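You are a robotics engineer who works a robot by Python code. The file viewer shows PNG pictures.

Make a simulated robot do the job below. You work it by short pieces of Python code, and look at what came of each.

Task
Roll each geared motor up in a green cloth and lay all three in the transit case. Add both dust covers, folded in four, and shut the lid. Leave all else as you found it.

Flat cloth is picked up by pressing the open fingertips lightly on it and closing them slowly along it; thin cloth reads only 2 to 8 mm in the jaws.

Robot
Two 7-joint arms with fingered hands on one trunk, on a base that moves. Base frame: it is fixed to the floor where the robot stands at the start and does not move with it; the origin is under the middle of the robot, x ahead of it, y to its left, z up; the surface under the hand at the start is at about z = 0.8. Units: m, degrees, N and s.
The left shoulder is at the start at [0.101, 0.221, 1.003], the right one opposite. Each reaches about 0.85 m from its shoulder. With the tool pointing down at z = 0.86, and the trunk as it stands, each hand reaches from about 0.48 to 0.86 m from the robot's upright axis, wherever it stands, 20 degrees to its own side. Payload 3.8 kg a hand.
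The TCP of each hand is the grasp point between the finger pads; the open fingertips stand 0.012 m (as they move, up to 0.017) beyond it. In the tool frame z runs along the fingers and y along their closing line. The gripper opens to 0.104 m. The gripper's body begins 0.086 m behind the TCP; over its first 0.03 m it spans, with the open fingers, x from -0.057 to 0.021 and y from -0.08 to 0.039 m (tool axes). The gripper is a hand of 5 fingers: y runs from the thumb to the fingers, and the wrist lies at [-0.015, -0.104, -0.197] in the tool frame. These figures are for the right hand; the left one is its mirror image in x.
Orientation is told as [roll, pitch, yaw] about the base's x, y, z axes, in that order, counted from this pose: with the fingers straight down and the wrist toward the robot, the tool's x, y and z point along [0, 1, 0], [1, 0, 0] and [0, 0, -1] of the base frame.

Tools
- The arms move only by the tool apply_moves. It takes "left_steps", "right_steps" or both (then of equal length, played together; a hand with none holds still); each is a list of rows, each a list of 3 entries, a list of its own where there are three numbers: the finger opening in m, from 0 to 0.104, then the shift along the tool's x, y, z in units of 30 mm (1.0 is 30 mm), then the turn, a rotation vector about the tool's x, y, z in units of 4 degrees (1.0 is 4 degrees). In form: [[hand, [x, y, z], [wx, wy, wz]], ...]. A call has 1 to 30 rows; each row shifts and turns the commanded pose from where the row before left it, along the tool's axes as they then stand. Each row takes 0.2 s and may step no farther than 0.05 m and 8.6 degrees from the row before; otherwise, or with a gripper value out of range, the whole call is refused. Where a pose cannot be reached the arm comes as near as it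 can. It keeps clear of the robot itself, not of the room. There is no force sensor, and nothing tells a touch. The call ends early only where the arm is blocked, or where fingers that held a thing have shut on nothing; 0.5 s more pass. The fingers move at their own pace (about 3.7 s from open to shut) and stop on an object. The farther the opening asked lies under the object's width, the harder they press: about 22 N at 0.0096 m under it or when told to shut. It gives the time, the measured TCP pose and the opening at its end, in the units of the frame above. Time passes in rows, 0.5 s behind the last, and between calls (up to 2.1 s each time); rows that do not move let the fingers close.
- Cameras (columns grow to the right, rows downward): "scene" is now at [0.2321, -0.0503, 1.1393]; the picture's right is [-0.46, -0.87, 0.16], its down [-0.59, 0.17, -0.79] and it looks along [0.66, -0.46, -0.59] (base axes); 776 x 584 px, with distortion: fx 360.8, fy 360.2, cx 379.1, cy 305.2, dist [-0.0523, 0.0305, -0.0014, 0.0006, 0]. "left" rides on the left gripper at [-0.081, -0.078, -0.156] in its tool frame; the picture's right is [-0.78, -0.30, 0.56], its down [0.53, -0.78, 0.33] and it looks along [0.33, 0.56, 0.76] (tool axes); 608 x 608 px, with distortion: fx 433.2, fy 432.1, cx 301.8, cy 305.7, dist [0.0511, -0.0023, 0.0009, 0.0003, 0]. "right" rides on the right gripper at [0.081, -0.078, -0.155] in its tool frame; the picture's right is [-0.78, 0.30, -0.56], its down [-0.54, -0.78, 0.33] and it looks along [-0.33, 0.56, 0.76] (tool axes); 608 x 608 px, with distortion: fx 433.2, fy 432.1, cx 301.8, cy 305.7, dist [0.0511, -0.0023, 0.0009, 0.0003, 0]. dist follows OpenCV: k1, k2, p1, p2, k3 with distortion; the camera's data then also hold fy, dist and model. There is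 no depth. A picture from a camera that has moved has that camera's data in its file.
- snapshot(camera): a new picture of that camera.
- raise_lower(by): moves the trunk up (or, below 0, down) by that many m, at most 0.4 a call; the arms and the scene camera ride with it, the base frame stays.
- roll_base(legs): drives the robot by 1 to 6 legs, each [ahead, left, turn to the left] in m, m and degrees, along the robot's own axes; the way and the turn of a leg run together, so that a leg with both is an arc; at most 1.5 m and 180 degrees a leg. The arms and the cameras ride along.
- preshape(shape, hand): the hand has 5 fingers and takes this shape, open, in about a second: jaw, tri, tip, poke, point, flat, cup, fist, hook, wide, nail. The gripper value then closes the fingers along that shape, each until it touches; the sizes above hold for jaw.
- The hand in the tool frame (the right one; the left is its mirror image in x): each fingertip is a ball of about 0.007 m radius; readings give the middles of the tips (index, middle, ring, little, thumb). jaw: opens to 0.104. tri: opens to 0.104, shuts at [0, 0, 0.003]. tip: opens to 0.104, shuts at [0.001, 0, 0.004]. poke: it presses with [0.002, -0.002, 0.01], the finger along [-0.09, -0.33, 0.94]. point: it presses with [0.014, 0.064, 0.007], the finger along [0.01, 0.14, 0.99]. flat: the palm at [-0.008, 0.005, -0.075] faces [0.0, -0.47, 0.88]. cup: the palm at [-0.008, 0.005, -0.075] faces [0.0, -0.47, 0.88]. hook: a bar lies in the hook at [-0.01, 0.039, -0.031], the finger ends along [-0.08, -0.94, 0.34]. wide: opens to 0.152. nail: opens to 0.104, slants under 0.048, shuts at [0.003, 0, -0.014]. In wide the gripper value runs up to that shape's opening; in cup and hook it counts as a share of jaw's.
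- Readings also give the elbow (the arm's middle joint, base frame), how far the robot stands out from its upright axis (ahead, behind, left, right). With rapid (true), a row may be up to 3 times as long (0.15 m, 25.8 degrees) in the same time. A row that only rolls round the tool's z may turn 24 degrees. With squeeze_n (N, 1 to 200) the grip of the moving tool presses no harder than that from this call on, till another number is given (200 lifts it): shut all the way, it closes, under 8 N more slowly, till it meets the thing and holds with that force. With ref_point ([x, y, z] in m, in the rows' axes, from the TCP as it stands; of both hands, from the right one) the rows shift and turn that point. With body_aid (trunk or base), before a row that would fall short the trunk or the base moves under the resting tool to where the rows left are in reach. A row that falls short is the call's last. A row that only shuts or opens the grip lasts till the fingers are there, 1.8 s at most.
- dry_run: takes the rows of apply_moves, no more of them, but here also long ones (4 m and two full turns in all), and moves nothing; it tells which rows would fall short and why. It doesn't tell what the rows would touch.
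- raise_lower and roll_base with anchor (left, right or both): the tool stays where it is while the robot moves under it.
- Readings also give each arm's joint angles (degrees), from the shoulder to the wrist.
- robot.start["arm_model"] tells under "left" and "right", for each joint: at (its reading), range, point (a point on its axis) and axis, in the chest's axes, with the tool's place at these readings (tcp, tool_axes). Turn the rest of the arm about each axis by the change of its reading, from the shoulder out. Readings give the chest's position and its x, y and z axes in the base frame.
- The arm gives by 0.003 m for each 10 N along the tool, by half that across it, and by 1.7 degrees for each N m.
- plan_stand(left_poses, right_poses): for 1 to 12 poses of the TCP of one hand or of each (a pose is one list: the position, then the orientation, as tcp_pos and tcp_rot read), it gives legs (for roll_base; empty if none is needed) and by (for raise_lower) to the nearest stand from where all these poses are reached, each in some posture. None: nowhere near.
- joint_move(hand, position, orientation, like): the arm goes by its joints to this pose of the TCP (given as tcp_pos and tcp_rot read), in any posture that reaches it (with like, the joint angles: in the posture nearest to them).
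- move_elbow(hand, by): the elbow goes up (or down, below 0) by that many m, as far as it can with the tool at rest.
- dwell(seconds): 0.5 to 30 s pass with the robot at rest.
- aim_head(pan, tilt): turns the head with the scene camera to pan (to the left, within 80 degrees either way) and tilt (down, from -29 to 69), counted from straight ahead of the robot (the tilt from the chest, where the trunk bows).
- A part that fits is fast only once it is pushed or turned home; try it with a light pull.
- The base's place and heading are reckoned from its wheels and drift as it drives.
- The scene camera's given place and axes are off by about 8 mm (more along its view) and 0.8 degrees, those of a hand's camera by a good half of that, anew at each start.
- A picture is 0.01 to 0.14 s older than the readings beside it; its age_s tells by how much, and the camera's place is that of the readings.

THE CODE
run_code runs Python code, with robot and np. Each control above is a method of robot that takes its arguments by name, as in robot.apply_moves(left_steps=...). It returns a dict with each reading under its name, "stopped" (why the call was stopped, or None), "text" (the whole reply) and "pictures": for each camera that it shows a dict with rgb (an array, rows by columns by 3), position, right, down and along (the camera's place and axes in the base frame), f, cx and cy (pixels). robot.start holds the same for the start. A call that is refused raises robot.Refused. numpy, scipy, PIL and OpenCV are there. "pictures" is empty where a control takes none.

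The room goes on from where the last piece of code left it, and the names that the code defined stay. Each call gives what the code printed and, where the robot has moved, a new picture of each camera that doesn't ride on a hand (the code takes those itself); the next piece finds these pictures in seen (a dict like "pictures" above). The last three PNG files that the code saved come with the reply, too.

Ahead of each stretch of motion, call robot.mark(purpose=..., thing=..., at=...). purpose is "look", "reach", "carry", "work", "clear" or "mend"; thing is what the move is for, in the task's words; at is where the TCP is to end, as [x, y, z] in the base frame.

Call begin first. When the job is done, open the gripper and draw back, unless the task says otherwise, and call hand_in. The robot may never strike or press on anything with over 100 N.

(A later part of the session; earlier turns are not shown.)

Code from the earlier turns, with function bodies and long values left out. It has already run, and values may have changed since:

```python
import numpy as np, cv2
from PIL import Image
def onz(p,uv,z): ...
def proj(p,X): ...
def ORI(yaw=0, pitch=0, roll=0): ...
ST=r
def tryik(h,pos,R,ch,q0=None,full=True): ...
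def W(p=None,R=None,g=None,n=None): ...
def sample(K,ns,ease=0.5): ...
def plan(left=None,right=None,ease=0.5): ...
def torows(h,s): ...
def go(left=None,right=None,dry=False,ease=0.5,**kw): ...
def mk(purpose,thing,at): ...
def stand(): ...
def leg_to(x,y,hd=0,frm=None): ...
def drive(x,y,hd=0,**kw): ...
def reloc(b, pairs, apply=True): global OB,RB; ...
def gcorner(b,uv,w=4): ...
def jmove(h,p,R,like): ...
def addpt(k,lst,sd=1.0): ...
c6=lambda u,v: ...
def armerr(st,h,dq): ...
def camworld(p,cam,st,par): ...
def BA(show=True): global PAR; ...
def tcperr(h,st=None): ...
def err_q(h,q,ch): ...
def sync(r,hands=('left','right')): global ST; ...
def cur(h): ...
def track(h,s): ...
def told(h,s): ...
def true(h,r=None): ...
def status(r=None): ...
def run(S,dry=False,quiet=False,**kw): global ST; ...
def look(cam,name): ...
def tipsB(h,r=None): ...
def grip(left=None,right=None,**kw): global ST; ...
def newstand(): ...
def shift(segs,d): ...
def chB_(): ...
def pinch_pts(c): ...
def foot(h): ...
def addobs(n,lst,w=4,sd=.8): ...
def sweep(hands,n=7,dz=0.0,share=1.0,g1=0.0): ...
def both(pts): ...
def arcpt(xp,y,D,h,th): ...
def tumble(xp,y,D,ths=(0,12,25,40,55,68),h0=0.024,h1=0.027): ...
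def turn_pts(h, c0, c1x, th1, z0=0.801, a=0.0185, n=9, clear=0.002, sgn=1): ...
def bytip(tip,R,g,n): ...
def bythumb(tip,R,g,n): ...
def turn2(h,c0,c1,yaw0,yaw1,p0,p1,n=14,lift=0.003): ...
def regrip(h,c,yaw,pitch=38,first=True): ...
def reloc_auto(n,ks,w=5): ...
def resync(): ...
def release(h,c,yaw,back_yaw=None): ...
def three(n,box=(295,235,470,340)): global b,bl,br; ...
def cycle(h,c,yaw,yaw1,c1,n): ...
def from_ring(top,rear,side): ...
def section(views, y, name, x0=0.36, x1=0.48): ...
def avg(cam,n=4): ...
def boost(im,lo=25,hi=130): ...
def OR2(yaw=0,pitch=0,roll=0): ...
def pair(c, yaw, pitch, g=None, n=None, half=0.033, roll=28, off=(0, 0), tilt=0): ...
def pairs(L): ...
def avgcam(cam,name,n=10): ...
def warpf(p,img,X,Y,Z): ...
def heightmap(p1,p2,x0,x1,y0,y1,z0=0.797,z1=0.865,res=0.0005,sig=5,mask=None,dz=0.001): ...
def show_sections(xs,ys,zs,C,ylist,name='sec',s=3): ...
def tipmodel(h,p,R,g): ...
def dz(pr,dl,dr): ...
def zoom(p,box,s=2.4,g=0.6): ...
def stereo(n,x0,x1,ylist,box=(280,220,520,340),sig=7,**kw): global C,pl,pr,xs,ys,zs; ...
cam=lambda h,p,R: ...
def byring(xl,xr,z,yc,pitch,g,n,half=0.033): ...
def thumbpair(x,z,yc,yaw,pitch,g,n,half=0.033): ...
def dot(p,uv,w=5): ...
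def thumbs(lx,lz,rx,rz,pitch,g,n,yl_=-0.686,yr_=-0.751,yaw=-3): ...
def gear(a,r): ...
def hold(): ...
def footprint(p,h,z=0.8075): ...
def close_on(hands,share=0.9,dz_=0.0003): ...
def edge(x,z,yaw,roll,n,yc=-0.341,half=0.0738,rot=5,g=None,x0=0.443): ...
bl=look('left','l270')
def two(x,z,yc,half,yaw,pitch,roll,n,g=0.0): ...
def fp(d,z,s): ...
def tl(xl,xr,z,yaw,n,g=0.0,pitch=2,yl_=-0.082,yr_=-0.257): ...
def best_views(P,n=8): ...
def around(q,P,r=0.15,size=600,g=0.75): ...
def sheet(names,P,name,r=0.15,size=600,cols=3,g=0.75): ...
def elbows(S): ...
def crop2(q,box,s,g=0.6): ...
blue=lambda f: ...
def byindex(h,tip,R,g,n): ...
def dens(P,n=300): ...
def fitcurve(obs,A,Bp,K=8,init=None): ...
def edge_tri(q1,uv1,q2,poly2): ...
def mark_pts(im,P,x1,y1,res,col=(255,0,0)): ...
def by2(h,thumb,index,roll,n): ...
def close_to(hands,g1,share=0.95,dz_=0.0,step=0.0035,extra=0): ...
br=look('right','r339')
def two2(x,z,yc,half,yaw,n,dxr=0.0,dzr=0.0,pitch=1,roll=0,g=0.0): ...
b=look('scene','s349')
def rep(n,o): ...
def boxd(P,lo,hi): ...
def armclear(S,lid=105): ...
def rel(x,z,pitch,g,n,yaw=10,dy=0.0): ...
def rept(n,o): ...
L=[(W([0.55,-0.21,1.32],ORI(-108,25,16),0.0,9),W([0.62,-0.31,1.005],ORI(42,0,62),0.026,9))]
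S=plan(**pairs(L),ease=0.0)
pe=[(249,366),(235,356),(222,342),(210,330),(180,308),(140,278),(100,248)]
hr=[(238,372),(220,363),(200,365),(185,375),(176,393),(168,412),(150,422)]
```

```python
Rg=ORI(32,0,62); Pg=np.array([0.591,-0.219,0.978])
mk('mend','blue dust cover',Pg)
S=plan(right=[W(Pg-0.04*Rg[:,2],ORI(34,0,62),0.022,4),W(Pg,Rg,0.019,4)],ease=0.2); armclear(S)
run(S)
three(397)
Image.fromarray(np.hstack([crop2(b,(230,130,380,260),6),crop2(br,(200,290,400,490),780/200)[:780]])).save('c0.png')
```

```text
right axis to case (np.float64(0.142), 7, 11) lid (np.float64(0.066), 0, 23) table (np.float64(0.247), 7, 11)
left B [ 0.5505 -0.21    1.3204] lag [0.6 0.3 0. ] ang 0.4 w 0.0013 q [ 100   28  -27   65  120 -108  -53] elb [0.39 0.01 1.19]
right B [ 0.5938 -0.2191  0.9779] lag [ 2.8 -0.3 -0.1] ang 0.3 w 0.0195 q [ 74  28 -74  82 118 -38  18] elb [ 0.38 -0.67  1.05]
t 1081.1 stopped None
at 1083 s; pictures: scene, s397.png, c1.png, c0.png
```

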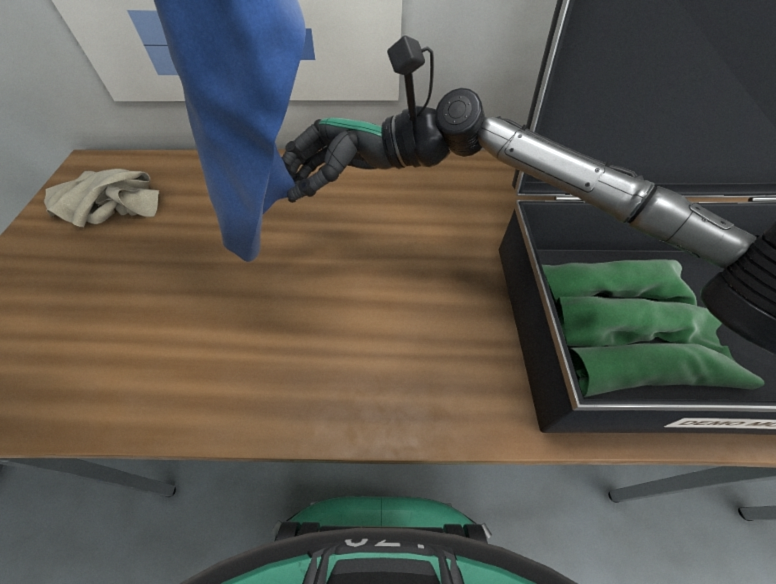

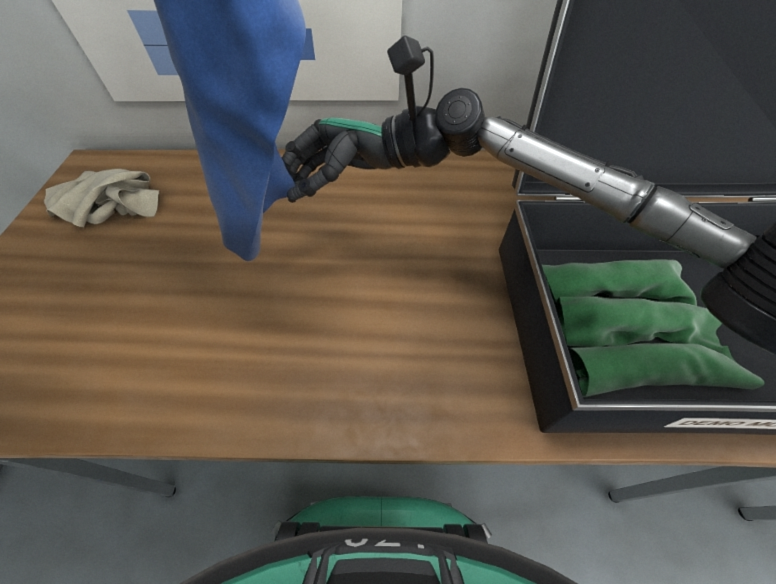

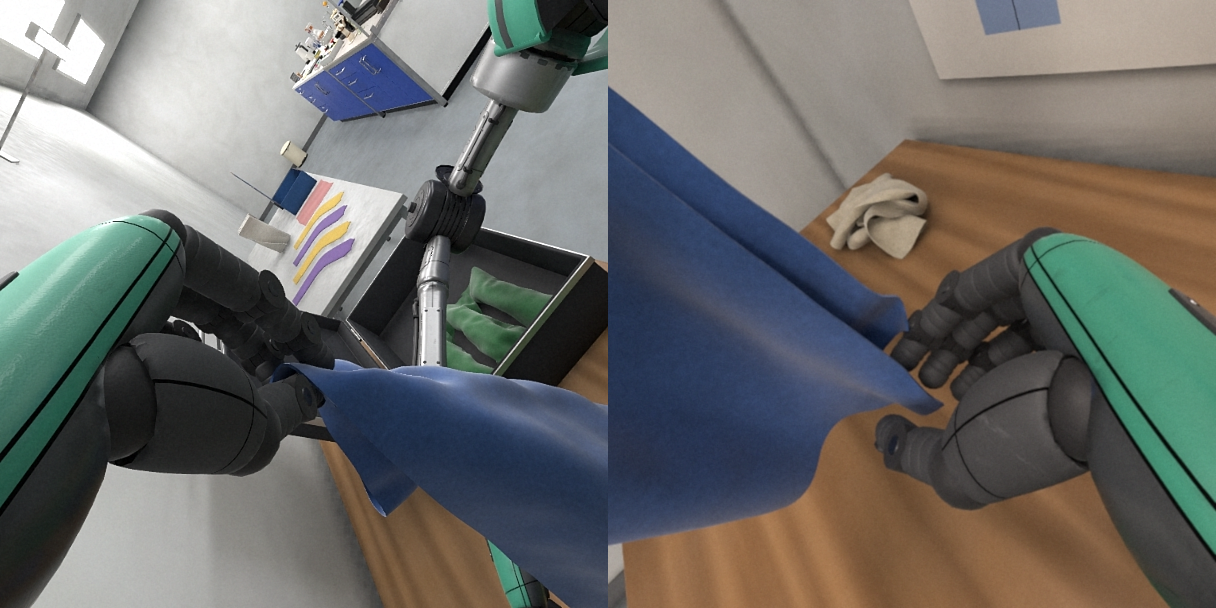

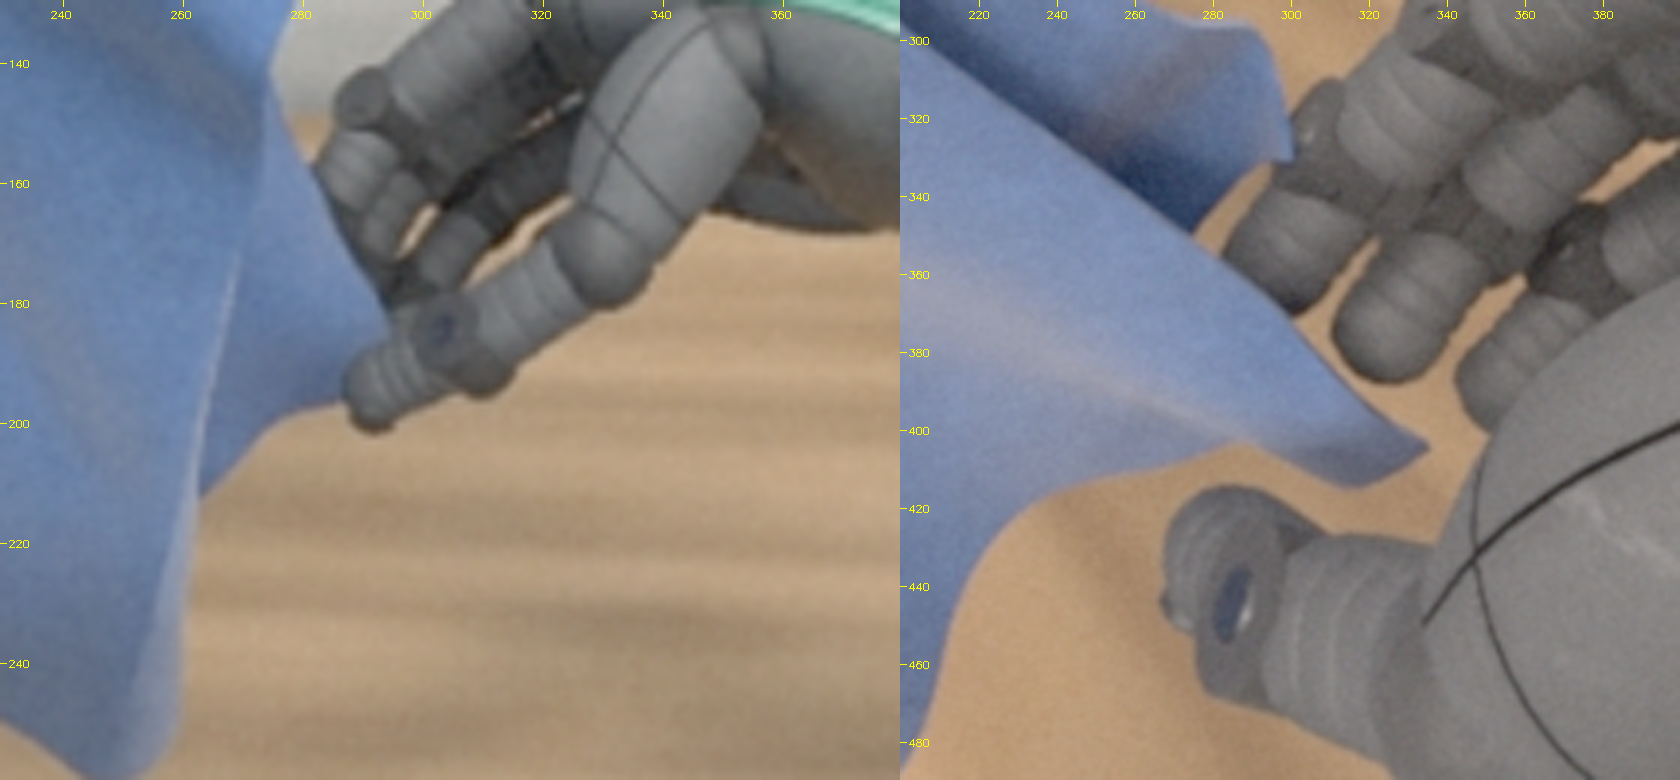

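```python
Pg2=Pg+0.008*np.array([-0.53,0.85,0])+[0,0,-0.001]
S={'right':[(Pg+(Pg2-Pg)*min(1,(i+1)/3),Rg,g) for i,g in enumerate([0.019,0.016,0.012,0.007,0.002,0.0,0.0])]}
run(S)
three(398)
Image.fromarray(np.hstack([crop2(b,(230,130,380,260),6),crop2(br,(200,290,400,490),780/200)[:780]])).save('c0.png')
```

```text
left B [ 0.5504 -0.2099  1.3204] lag [0.5 0.4 0. ] ang 0.4 w 0.0013 q [ 100   28  -27   65  120 -108  -53] elb [0.39 0.01 1.19]
right B [ 0.5891 -0.212   0.9773] lag [ 2.4 -0.1  0.4] ang 0.3 w 0.0033 q [ 74  27 -74  83 117 -36  19] elb [ 0.38 -0.67  1.05]
t 1084.9 stopped None
at 1087 s; pictures: scene, s398.png, c1.png, c0.png
```

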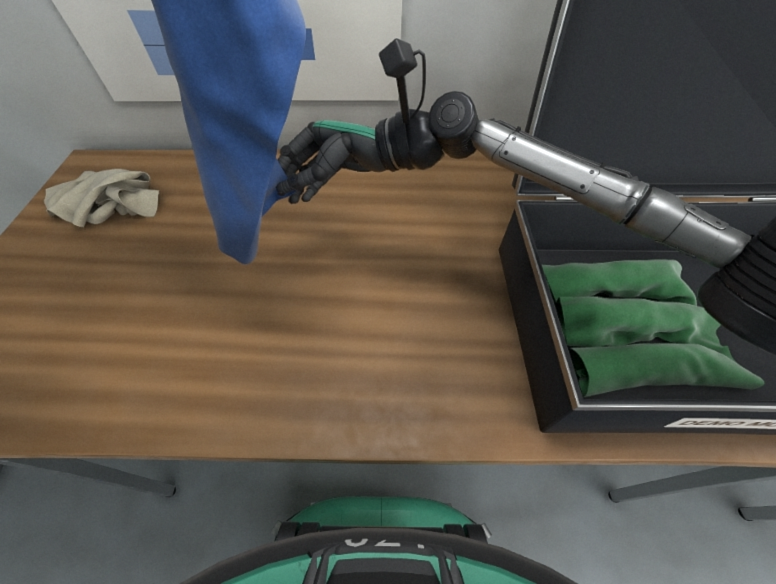

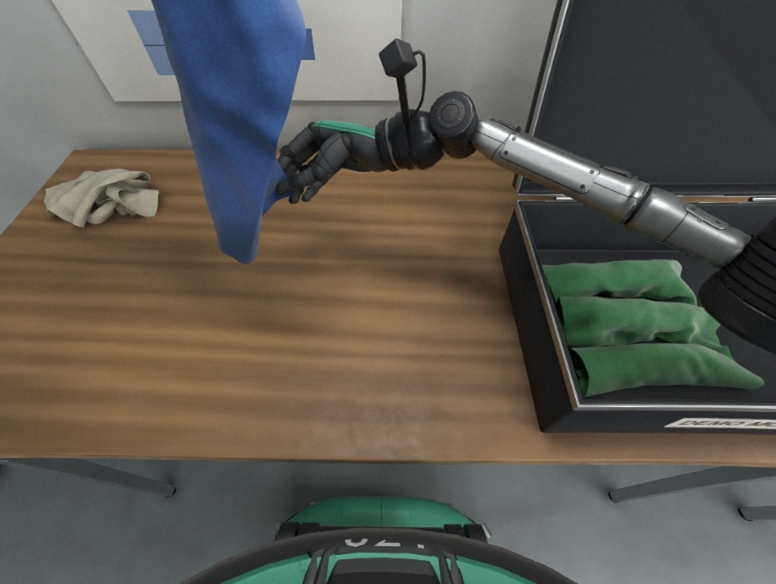

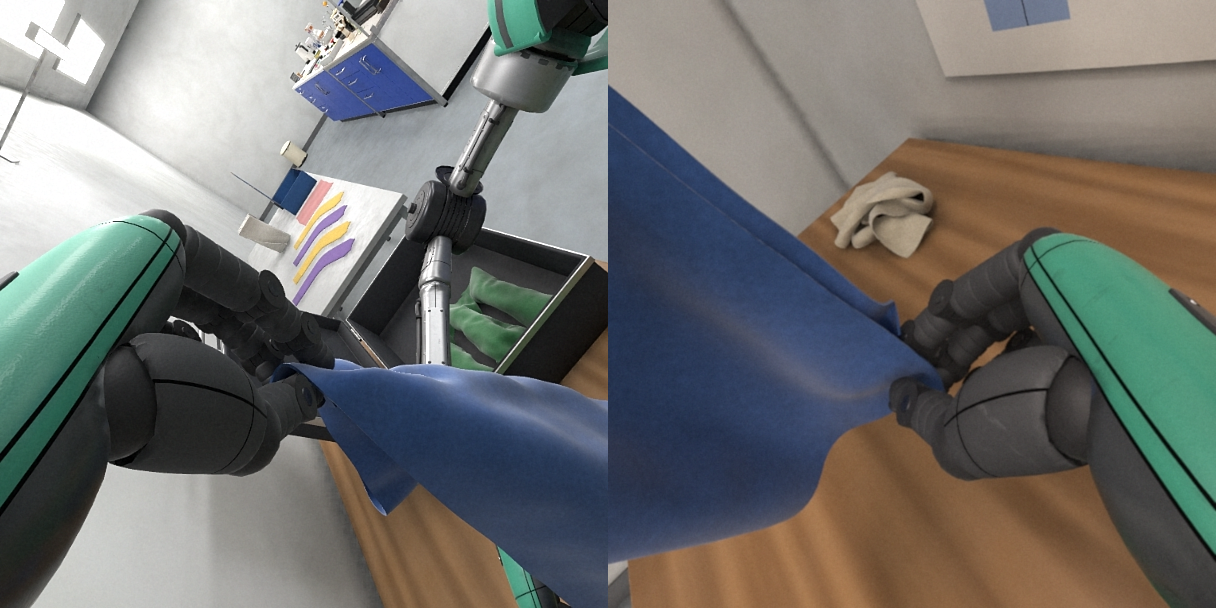

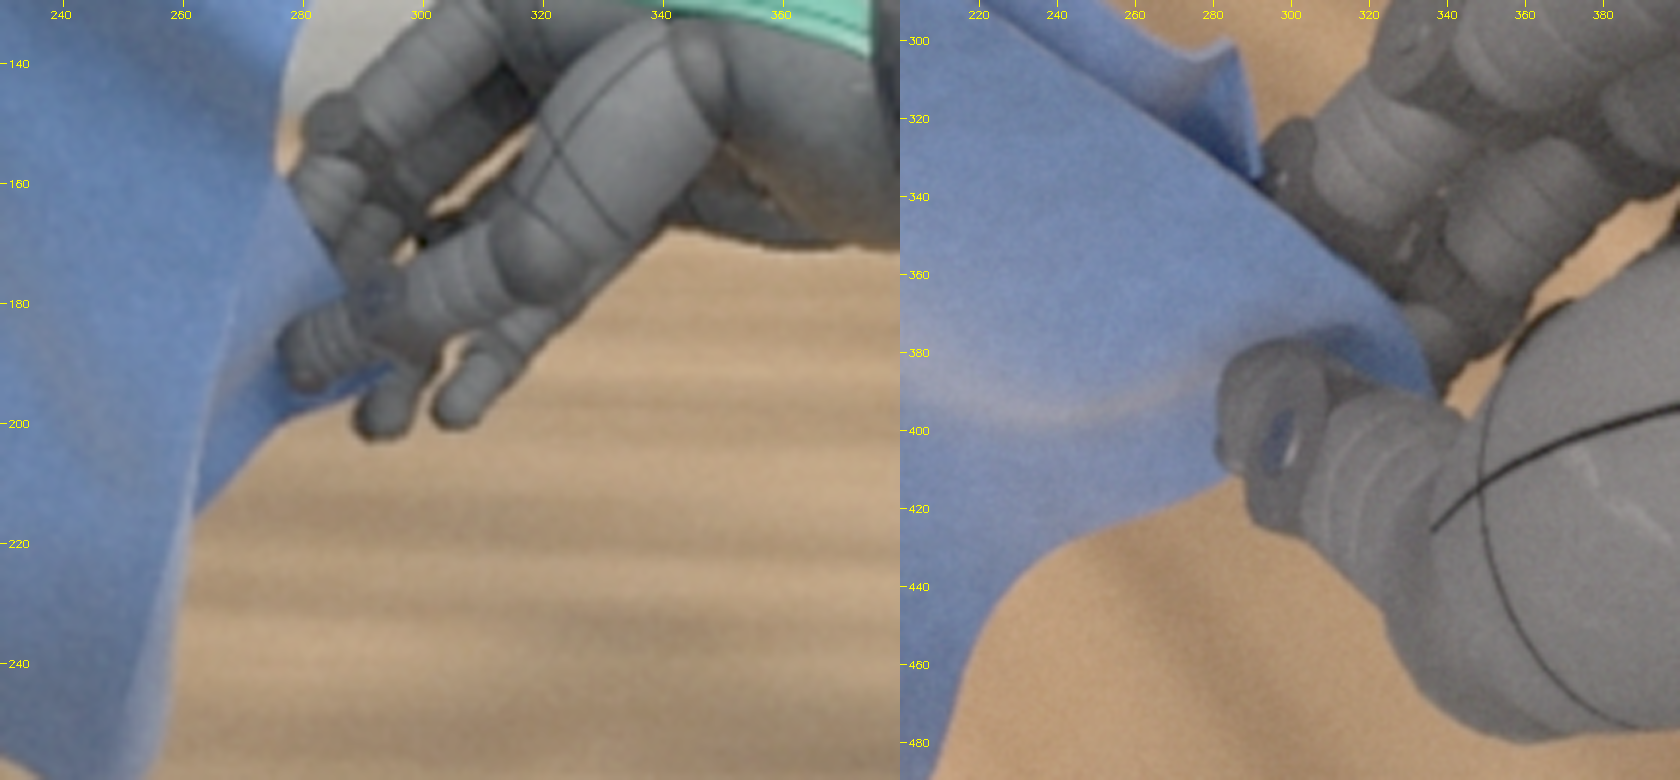

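```python
mk('mend','blue dust cover',[0.55,-0.40,1.16])
L=[(W([0.548,-0.16,1.275],ORI(-70,16,9),0.0,7),W([0.575,-0.285,1.06],ORI(22,0,42),0.0,7)),
   (W([0.545,-0.10,1.16],ORI(-15,3,0),0.0,10),W([0.55,-0.40,1.16],ORI(8,0,8),0.0,10))]
S=plan(**pairs(L),ease=0.3); elbows(S); armclear(S)
print([round(float(np.linalg.norm(a[0]-c[0])),3) for a,c in zip(S['left'],S['right'])])
if run(S,dry=True): run(S)
three(399)
Image.fromarray(crop2(b,(60,20,520,300),3)).save('c0.png')
```

```text
left elbow zmin 1.16 end [0.26 0.14 1.16] margin 10.0 j 5 qend [ 91.  67. -46. 117.  83. -91.  31.]
right elbow zmin 1.07 end [ 0.33 -0.75  1.26] margin 32.0 j 3 qend [125.  45. -85. 112.  88. -81.  65.]
left axis to case (np.float64(0.535), 0, 0) lid (np.float64(0.593), 0, 23) table (np.float64(0.357), 11, 11)
right axis to case (np.float64(0.165), 0, 11) lid (np.float64(0.167), 0, 22) table (np.float64(0.27), 0, 11)
[0.336, 0.323, 0.306, 0.289, 0.273, 0.26, 0.25, 0.243, 0.237, 0.236, 0.239, 0.246, 0.257, 0.269, 0.282, 0.293, 0.3]
17 rows: every row is in reach
left B [ 0.5448 -0.0997  1.1598] lag [-0.2  0.4 -0.4] ang 0.2 w 0.001 q [ 85  65 -38 117  81 -95  30] elb [0.27 0.14 1.15]
right B [ 0.5501 -0.4004  1.1605] lag [ 0.1 -0.5  0.6] ang 0.4 w 0.0026 q [127  45 -88 112  88 -79  64] elb [ 0.32 -0.75  1.27]
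t 1090.5 stopped None
at 1091 s; pictures: scene, s399.png, c1.png, c0.png
```

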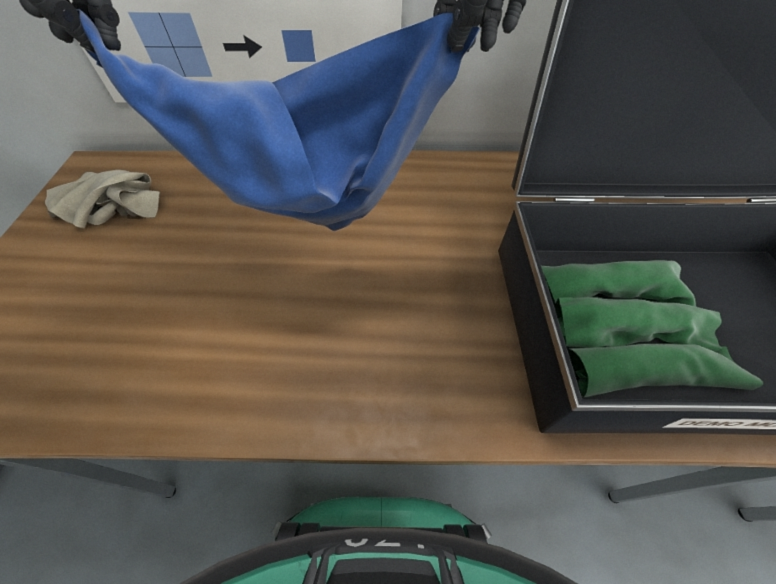

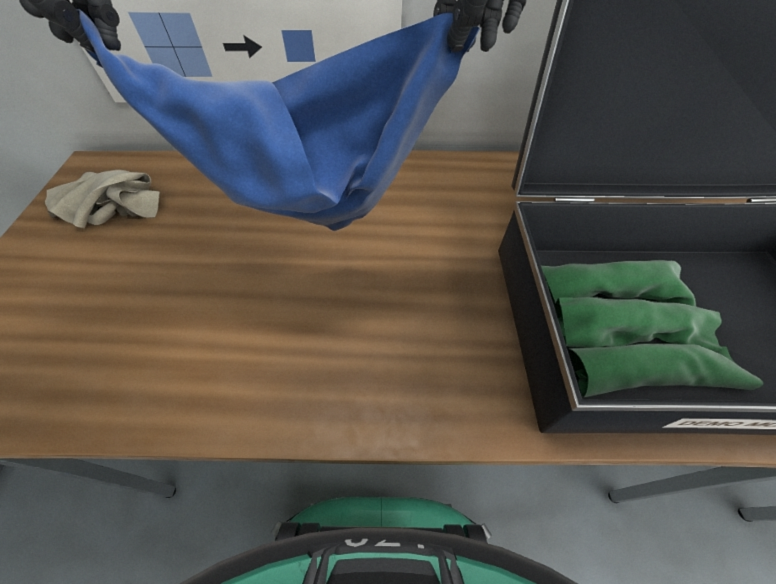

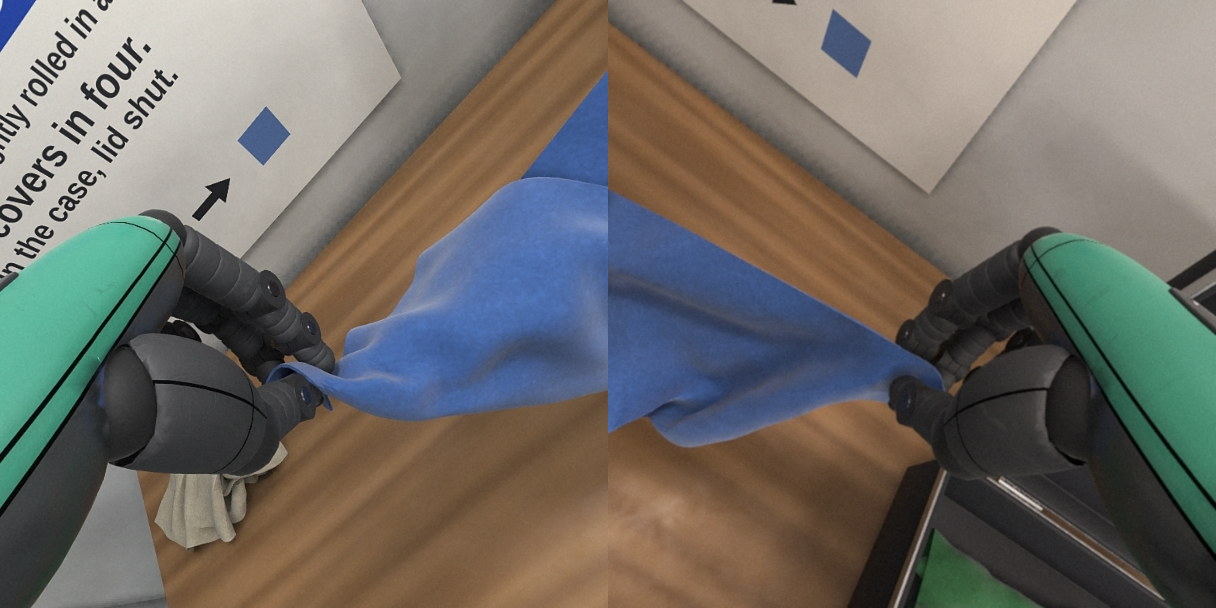

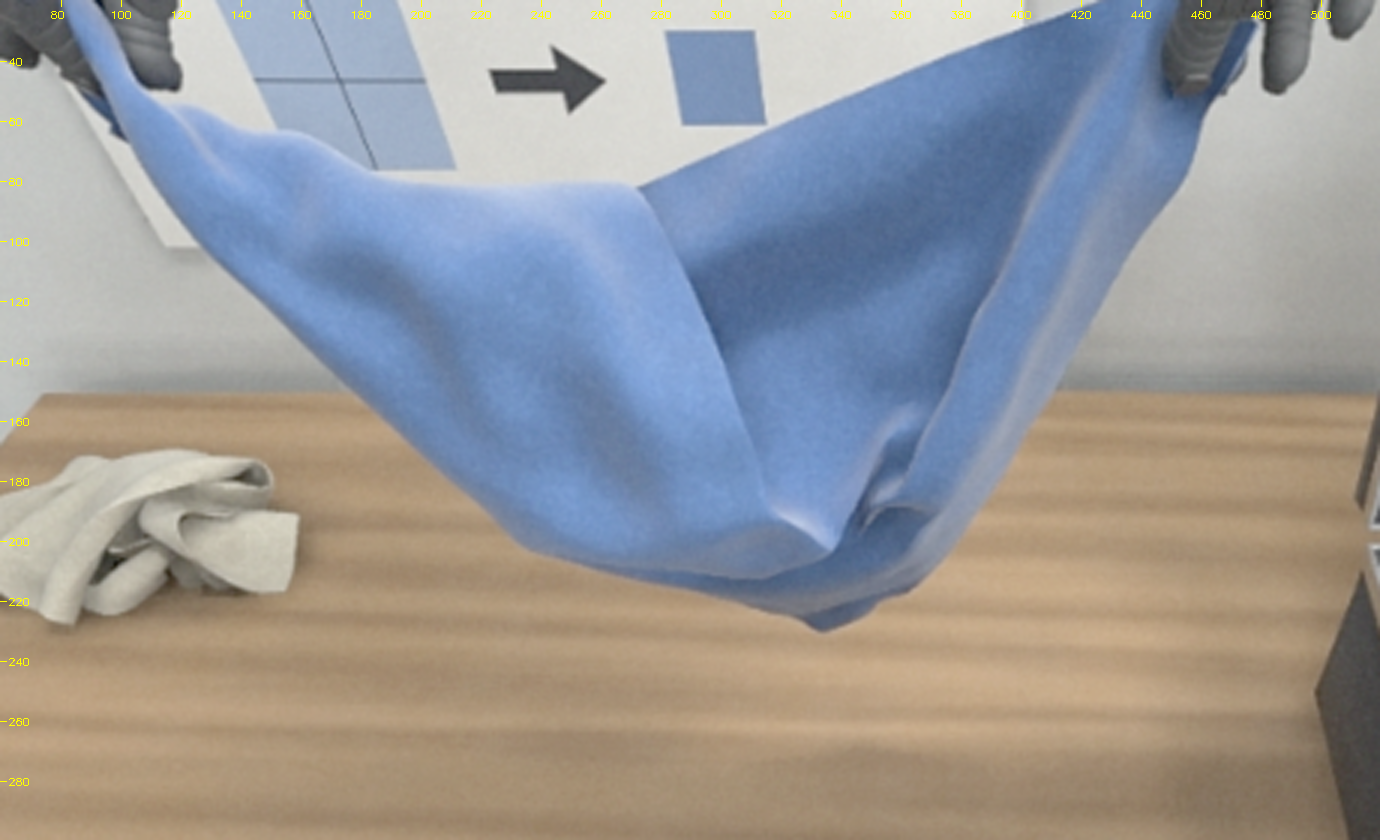

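```python
mk('mend','blue dust cover',[0.56,-0.37,1.32])
L=[(W([0.545,-0.20,1.17],ORI(-15,2,-30),0.003,6),W([0.555,-0.385,1.27],ORI(18,5,8),0.0,6)),
   (W([0.545,-0.215,1.15],ORI(-15,1,-45),0.027,5),W([0.56,-0.37,1.315],ORI(30,9,5),0.0,5)),
   (W([0.55,-0.19,1.02],ORI(-15,0,-60),0.027,8),W([0.56,-0.37,1.32],ORI(50,14,0),0.0,8))]
S=plan(**pairs(L),ease=0.0); elbows(S); armclear(S)
if run(S,dry=True): run(S)
robot.dwell(seconds=2.0)
three(400)
Image.fromarray(np.hstack([crop2(b,(330,80,510,300),4),crop2(bl,(308,170,608,530),880/360)[:880]])).save('c0.png')
```

```text
left elbow zmin 1.06 end [0.2  0.15 1.06] margin 23.0 j 5 qend [ 34.  69. -26. 112. 119. -46.  21.]
right elbow zmin 1.27 end [ 0.34 -0.71  1.28] margin 32.0 j 3 qend [126.  37. -69.  88. 105. -76.  12.]
left axis to case (np.float64(0.536), 0, 0) lid (np.float64(0.568), 5, 23) table (np.float64(0.274), 18, 14)
right axis to case (np.float64(0.319), 0, 3) lid (np.float64(0.336), 0, 23) table (np.float64(0.392), 0, 0)
19 rows: every row is in reach
left B [ 0.5498 -0.1909  1.0199] lag [-0.2 -0.8 -0.2] ang 0.1 w 0.0271 q [ 32  68 -23 113 117 -48  23] elb [0.2  0.15 1.06]
right B [ 0.5599 -0.371   1.3203] lag [-0.1 -1.2  0.4] ang 0.5 w 0.0026 q [127  38 -71  88 106 -75  11] elb [ 0.34 -0.72  1.28]
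t 1095.9 stopped None
at 1100 s; pictures: scene, s400.png, c1.png, c0.png
```

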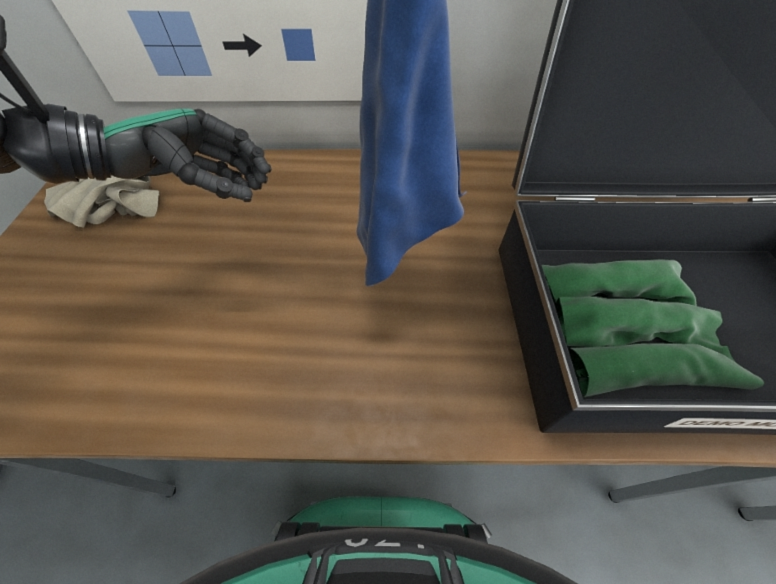

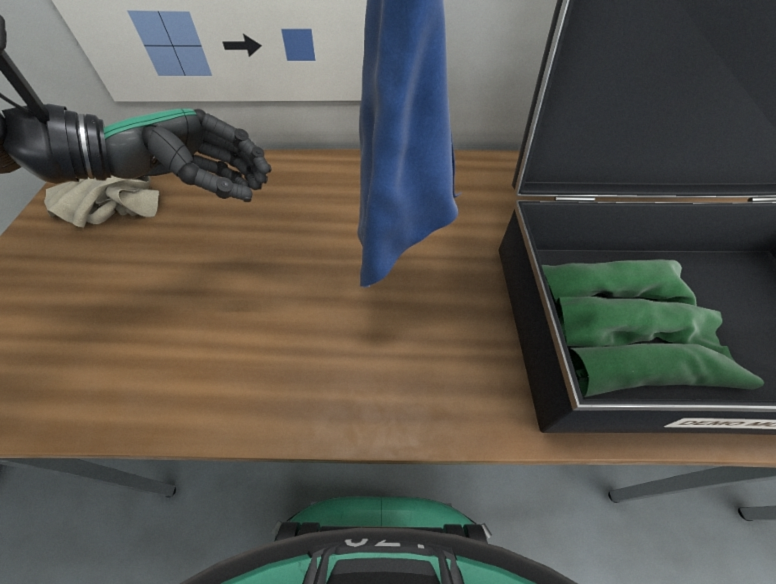

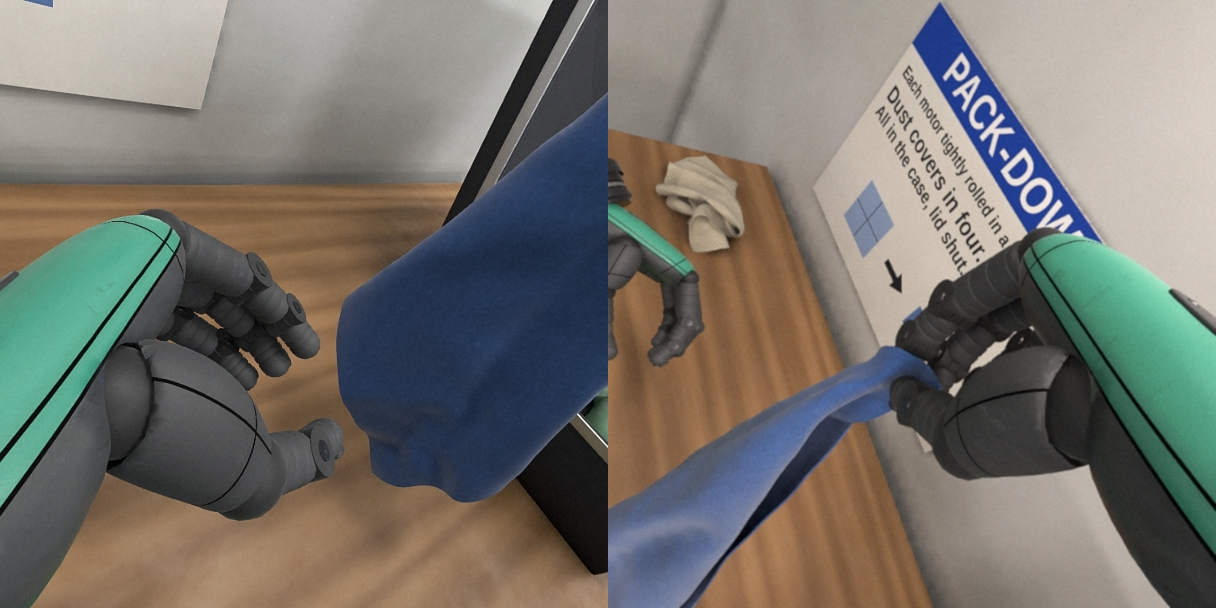

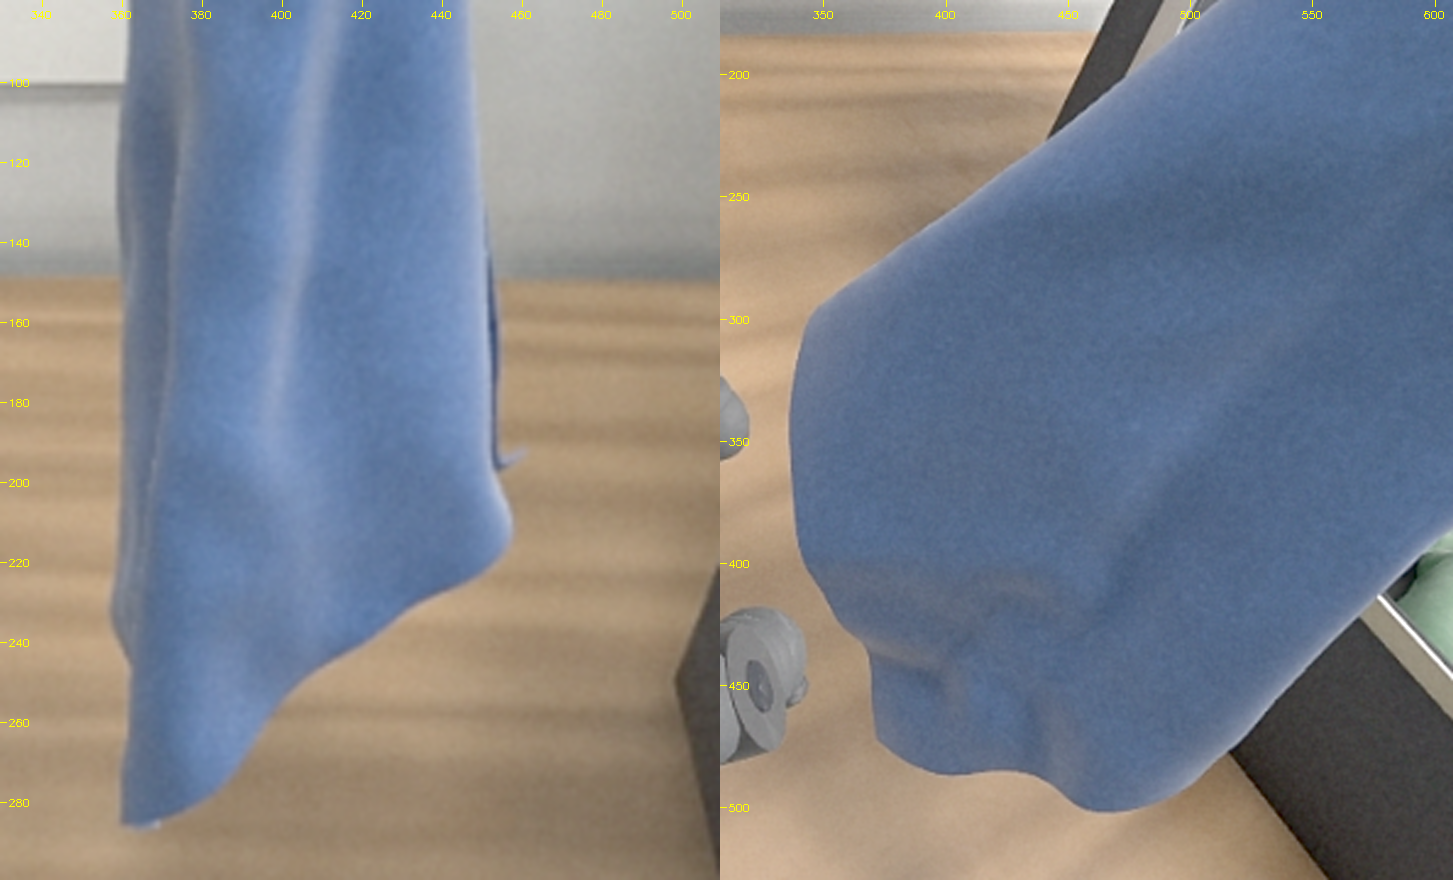

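```python
ch=chB_()
for pos in ([0.58,-0.37,1.30],[0.70,-0.30,1.28]):
  print('R',pos)
  for roll,pitch in ((0,0),(40,0),(70,0),(0,-25),(40,-25),(70,-25),(0,-50),(40,-50),(70,-50)):
    print(roll,pitch,[ (yaw,tryik('right',pos,ORI(yaw,pitch,roll),ch,ST['right_joint angles'],False)) for yaw in (-120,-90,-60,-30,0,30,60)])
for pos in ([0.62,-0.25,0.95],[0.70,-0.25,0.95]):
  print('L',pos)
  for roll in (-45,-65,-90):
    print(roll,[ (yaw,tryik('left',pos,ORI(yaw,0,roll),ch,ST['left_joint angles'],False)) for yaw in (30,60,90,110,130)])
```

```text
R [0.58, -0.37, 1.3]
0 0 [(-120, '  -'), (-90, '  -'), (-60, '  1'), (-30, '  9'), (0, ' 19'), (30, ' 25'), (60, ' 25')]
40 0 [(-120, '  -'), (-90, '  3'), (-60, ' 14'), (-30, ' 27'), (0, ' 39'), (30, ' 33'), (60, ' 14')]
70 0 [(-120, '  -'), (-90, '  -'), (-60, ' 10'), (-30, ' 20'), (0, ' 33'), (30, ' 41'), (60, ' 12')]
0 -25 [(-120, '  -'), (-90, '  -'), (-60, '  1'), (-30, '  1'), (0, '  4'), (30, '  5'), (60, '  2')]
40 -25 [(-120, '  1'), (-90, ' 14'), (-60, ' 24'), (-30, ' 31'), (0, ' 26'), (30, '  8'), (60, '  -')]
70 -25 [(-120, '  -'), (-90, '  1'), (-60, ' 21'), (-30, ' 32'), (0, ' 43'), (30, ' 15'), (60, '  -')]
0 -50 [(-120, '  1'), (-90, '  5'), (-60, '  1'), (-30, '  -'), (0, '  -'), (30, '  -'), (60, '  -')]
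40 -50 [(-120, '  -'), (-90, ' 20'), (-60, ' 32'), (-30, ' 23'), (0, '  2'), (30, '  -'), (60, '  -')]
70 -50 [(-120, '  -'), (-90, ' 16'), (-60, ' 28'), (-30, ' 47'), (0, ' 19'), (30, '  -'), (60, '  -')]
R [0.7, -0.3, 1.28]
0 0 [(-120, '  -'), (-90, '  -'), (-60, '  -'), (-30, '  -'), (0, ' 10'), (30, ' 16'), (60, '  -')]
40 0 [(-120, '  -'), (-90, '  -'), (-60, ' 20'), (-30, ' 35'), (0, ' 42'), (30, ' 19'), (60, '  -')]
70 0 [(-120, '  -'), (-90, '  1'), (-60, ' 18'), (-30, ' 38'), (0, ' 55'), (30, ' 30'), (60, '  -')]
0 -25 [(-120, '  -'), (-90, '  -'), (-60, '  -'), (-30, '  -'), (0, '  -'), (30, '  -'), (60, '  -')]
40 -25 [(-120, '  -'), (-90, ' 19'), (-60, ' 31'), (-30, ' 35'), (0, '  -'), (30, '  -'), (60, '  -')]
70 -25 [(-120, '  1'), (-90, ' 13'), (-60, ' 29'), (-30, ' 56'), (0, ' 34'), (30, '  -'), (60, '  -')]
0 -50 [(-120, '  -'), (-90, '  -'), (-60, '  -'), (-30, '  -'), (0, '  -'), (30, '  -'), (60, '  -')]
40 -50 [(-120, '  2'), (-90, ' 31'), (-60, ' 36'), (-30, '  -'), (0, '  -'), (30, '  -'), (60, '  -')]
70 -50 [(-120, '  8'), (-90, ' 20'), (-60, ' 56'), (-30, ' 40'), (0, '  -'), (30, '  -'), (60, '  -')]
L [0.62, -0.25, 0.95]
-45 [(30, ' 19'), (60, ' 21'), (90, '  9'), (110, '  1'), (130, '  -')]
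-65 [(30, ' 19'), (60, ' 18'), (90, ' 18'), (110, '  8'), (130, '  -')]
-90 [(30, ' 27'), (60, ' 26'), (90, ' 10'), (110, ' 12'), (130, '  -')]
L [0.7, -0.25, 0.95]
-45 [(30, ' 37'), (60, ' 27'), (90, ' 12'), (110, '  1'), (130, '  -')]
-65 [(30, ' 36'), (60, ' 32'), (90, ' 18'), (110, '  9'), (130, '  -')]
-90 [(30, ' 43'), (60, ' 23'), (90, '  6'), (110, ' 11'), (130, '  -')]
at 1100 s; pictures: none, as the robot has not moved
```

```python
def azi(R): return np.degrees(np.arctan2(R[1,1],R[0,1]))
def marg(h,pos,R):
    s=tryik(h,pos,R,ch,ST[h+'_joint angles'],False); return -1 if '-' in s else float(s)
for pos in ([0.66,-0.40],[0.66,-0.28],[0.64,-0.15],[0.72,-0.33]):
    bestR=[]; bestL=[]
    for yaw in (-70,-85,-100,-115):
        for roll,pitch in ((30,-15),(45,-15),(30,-30),(45,-30),(60,-20),(20,-35)):
            R=ORI(yaw,pitch,roll); m=marg('right',pos+[1.30],R)
            if m>=7: bestR.append((round(azi(R)),yaw,pitch,roll,m))
    for yaw in (90,105,120,135):
        for roll,pitch in ((-60,0),(-75,0),(-90,0),(-60,-20),(-75,-20),(-75,20)):
            R=ORI(yaw,pitch,roll); m=marg('left',[pos[0]-0.04,pos[1]+0.03,0.96],R)
            if m>=7: bestL.append((round(azi(R)),yaw,pitch,roll,m))
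    print(pos,'R',sorted(bestR)[:3],'L',sorted(bestL)[-3:])
```

```text
[0.66, -0.4] R [(-102, -115, -35, 20, 7.0), (-99, -115, -30, 30, 9.0), (-89, -100, -15, 45, 10.0)] L [(88, 105, -20, -60, 7.0), (90, 90, 0, -90, 10.0), (90, 90, 0, -75, 9.0)]
[0.66, -0.28] R [(-84, -100, -30, 30, 11.0), (-78, -100, -30, 45, 12.0), (-77, -85, -15, 30, 7.0)] L [(105, 105, 0, -60, 8.0), (109, 90, 20, -75, 10.0), (116, 135, -20, -75, 7.0)]
[0.64, -0.15] R [(-53, -70, -20, 60, 15.0), (-48, -70, -30, 45, 15.0)] L [(120, 120, 0, -60, 10.0), (124, 105, 20, -75, 14.0), (135, 135, 0, -90, 8.0)]
[0.72, -0.33] R [(-93, -115, -30, 45, 12.0), (-89, -100, -15, 45, 10.0), (-84, -100, -30, 30, 7.0)] L [(103, 120, -20, -60, 8.0), (105, 105, 0, -90, 9.0), (105, 105, 0, -75, 8.0)]
at 1100 s; pictures: none, as the robot has not moved
```

```python
mk('mend','blue dust cover',[0.56,-0.17,1.0])
L=[(W([0.555,-0.165,1.015],ORI(25,0,-62),0.028,9),W([0.61,-0.33,1.32],ORI(-10,-5,25),0.0,9)),
   (W([0.56,-0.16,1.005],ORI(58,0,-64),0.03,8),W([0.65,-0.295,1.315],ORI(-60,-22,36),0.0,8)),
   (W([0.56,-0.17,1.0],ORI(85,0,-65),0.03,7),W([0.66,-0.29,1.31],ORI(-98,-30,33),0.0,7))]
S=plan(**pairs(L),ease=0.0); elbows(S); armclear(S); ok=run(S,dry=True)
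```

```text
left elbow zmin 0.93 end [0.26 0.02 0.93] margin 1.0 j 3 qend [  34.   33.  -50.  136.  -32. -114.  141.]
right elbow zmin 1.29 end [ 0.34 -0.51  1.34] margin 13.0 j 5 qend [ 140.   -4.  -94.   46.   93. -102.  146.]
left axis to case (np.float64(0.333), 23, 23) lid (np.float64(0.437), 23, 23) table (np.float64(0.136), 23, 11)
right axis to case (np.float64(0.32), 0, 2) lid (np.float64(0.37), 8, 19) table (np.float64(0.391), 0, 0)
24 rows: left hand would fall short: row 13, 14, 15, 16, 17, 18, 19, 20, 21, 22, 23 (row 13: joint 4 at its end (1 is at the shoulder); short by 0.001 m and 3.0 degrees; another posture of the arm reaches the last pose; with body_aid the robot looks for a place from which the rows are in reach)
at 1101 s; pictures: scene
```

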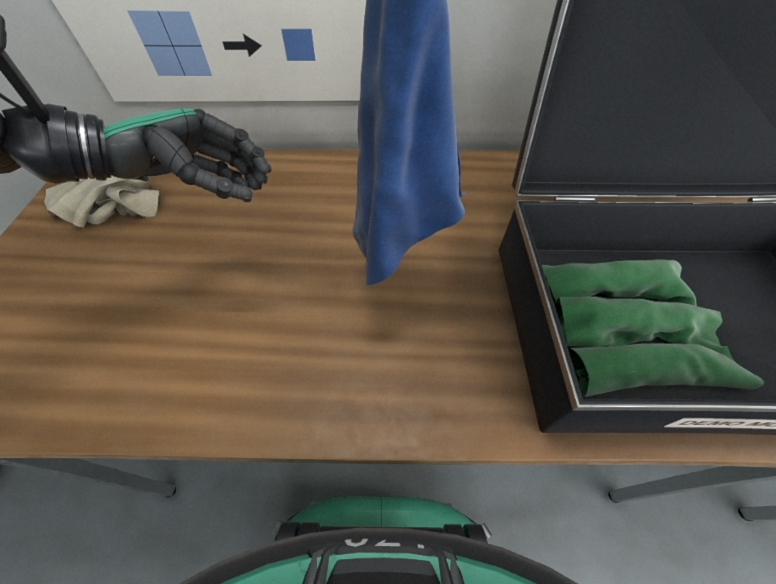

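```python
L=[(W([0.575,-0.16,1.015],ORI(5,0,-61),0.028,9),W([0.61,-0.33,1.32],ORI(-10,-5,25),0.0,9)),
   (W([0.595,-0.14,1.005],ORI(22,0,-63),0.03,8),W([0.65,-0.295,1.315],ORI(-60,-22,36),0.0,8)),
   (W([0.605,-0.135,1.0],ORI(32,0,-64),0.03,6),W([0.66,-0.29,1.31],ORI(-98,-30,33),0.0,6))]
S=plan(**pairs(L),ease=0.0); elbows(S); armclear(S)
if run(S,dry=True): run(S)
robot.dwell(seconds=2.0)
three(401)
Image.fromarray(np.hstack([crop2(b,(260,20,440,260),3.6),crop2(bl,(308,170,608,530),864/360)[:864]])).save('c0.png')
```

```text
left elbow zmin 1.06 end [0.15 0.16 1.08] margin 14.0 j 3 qend [  8.  76. -11. 130.  27. -31. 123.]
right elbow zmin 1.29 end [ 0.34 -0.51  1.34] margin 13.0 j 5 qend [ 139.   -4.  -94.   46.   93. -102.  146.]
left axis to case (np.float64(0.535), 0, 0) lid (np.float64(0.583), 22, 23) table (np.float64(0.272), 0, 14)
right axis to case (np.float64(0.32), 0, 2) lid (np.float64(0.37), 8, 19) table (np.float64(0.391), 0, 0)
23 rows: every row is in reach
left B [ 0.6045 -0.1344  0.9998] lag [-0.3  0.4  0.2] ang 0.3 w 0.0304 q [ 14  81 -19 130  23 -29 131] elb [0.16 0.17 1.1 ]
right B [ 0.6606 -0.2903  1.3106] lag [ 0.6 -0.3  0.5] ang 0.7 w 0.0026 q [ 139   -4  -94   46   92 -102  146] elb [ 0.34 -0.51  1.34]
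t 1105.6 stopped None
at 1108 s; pictures: scene, s401.png, c1.png, c0.png
```

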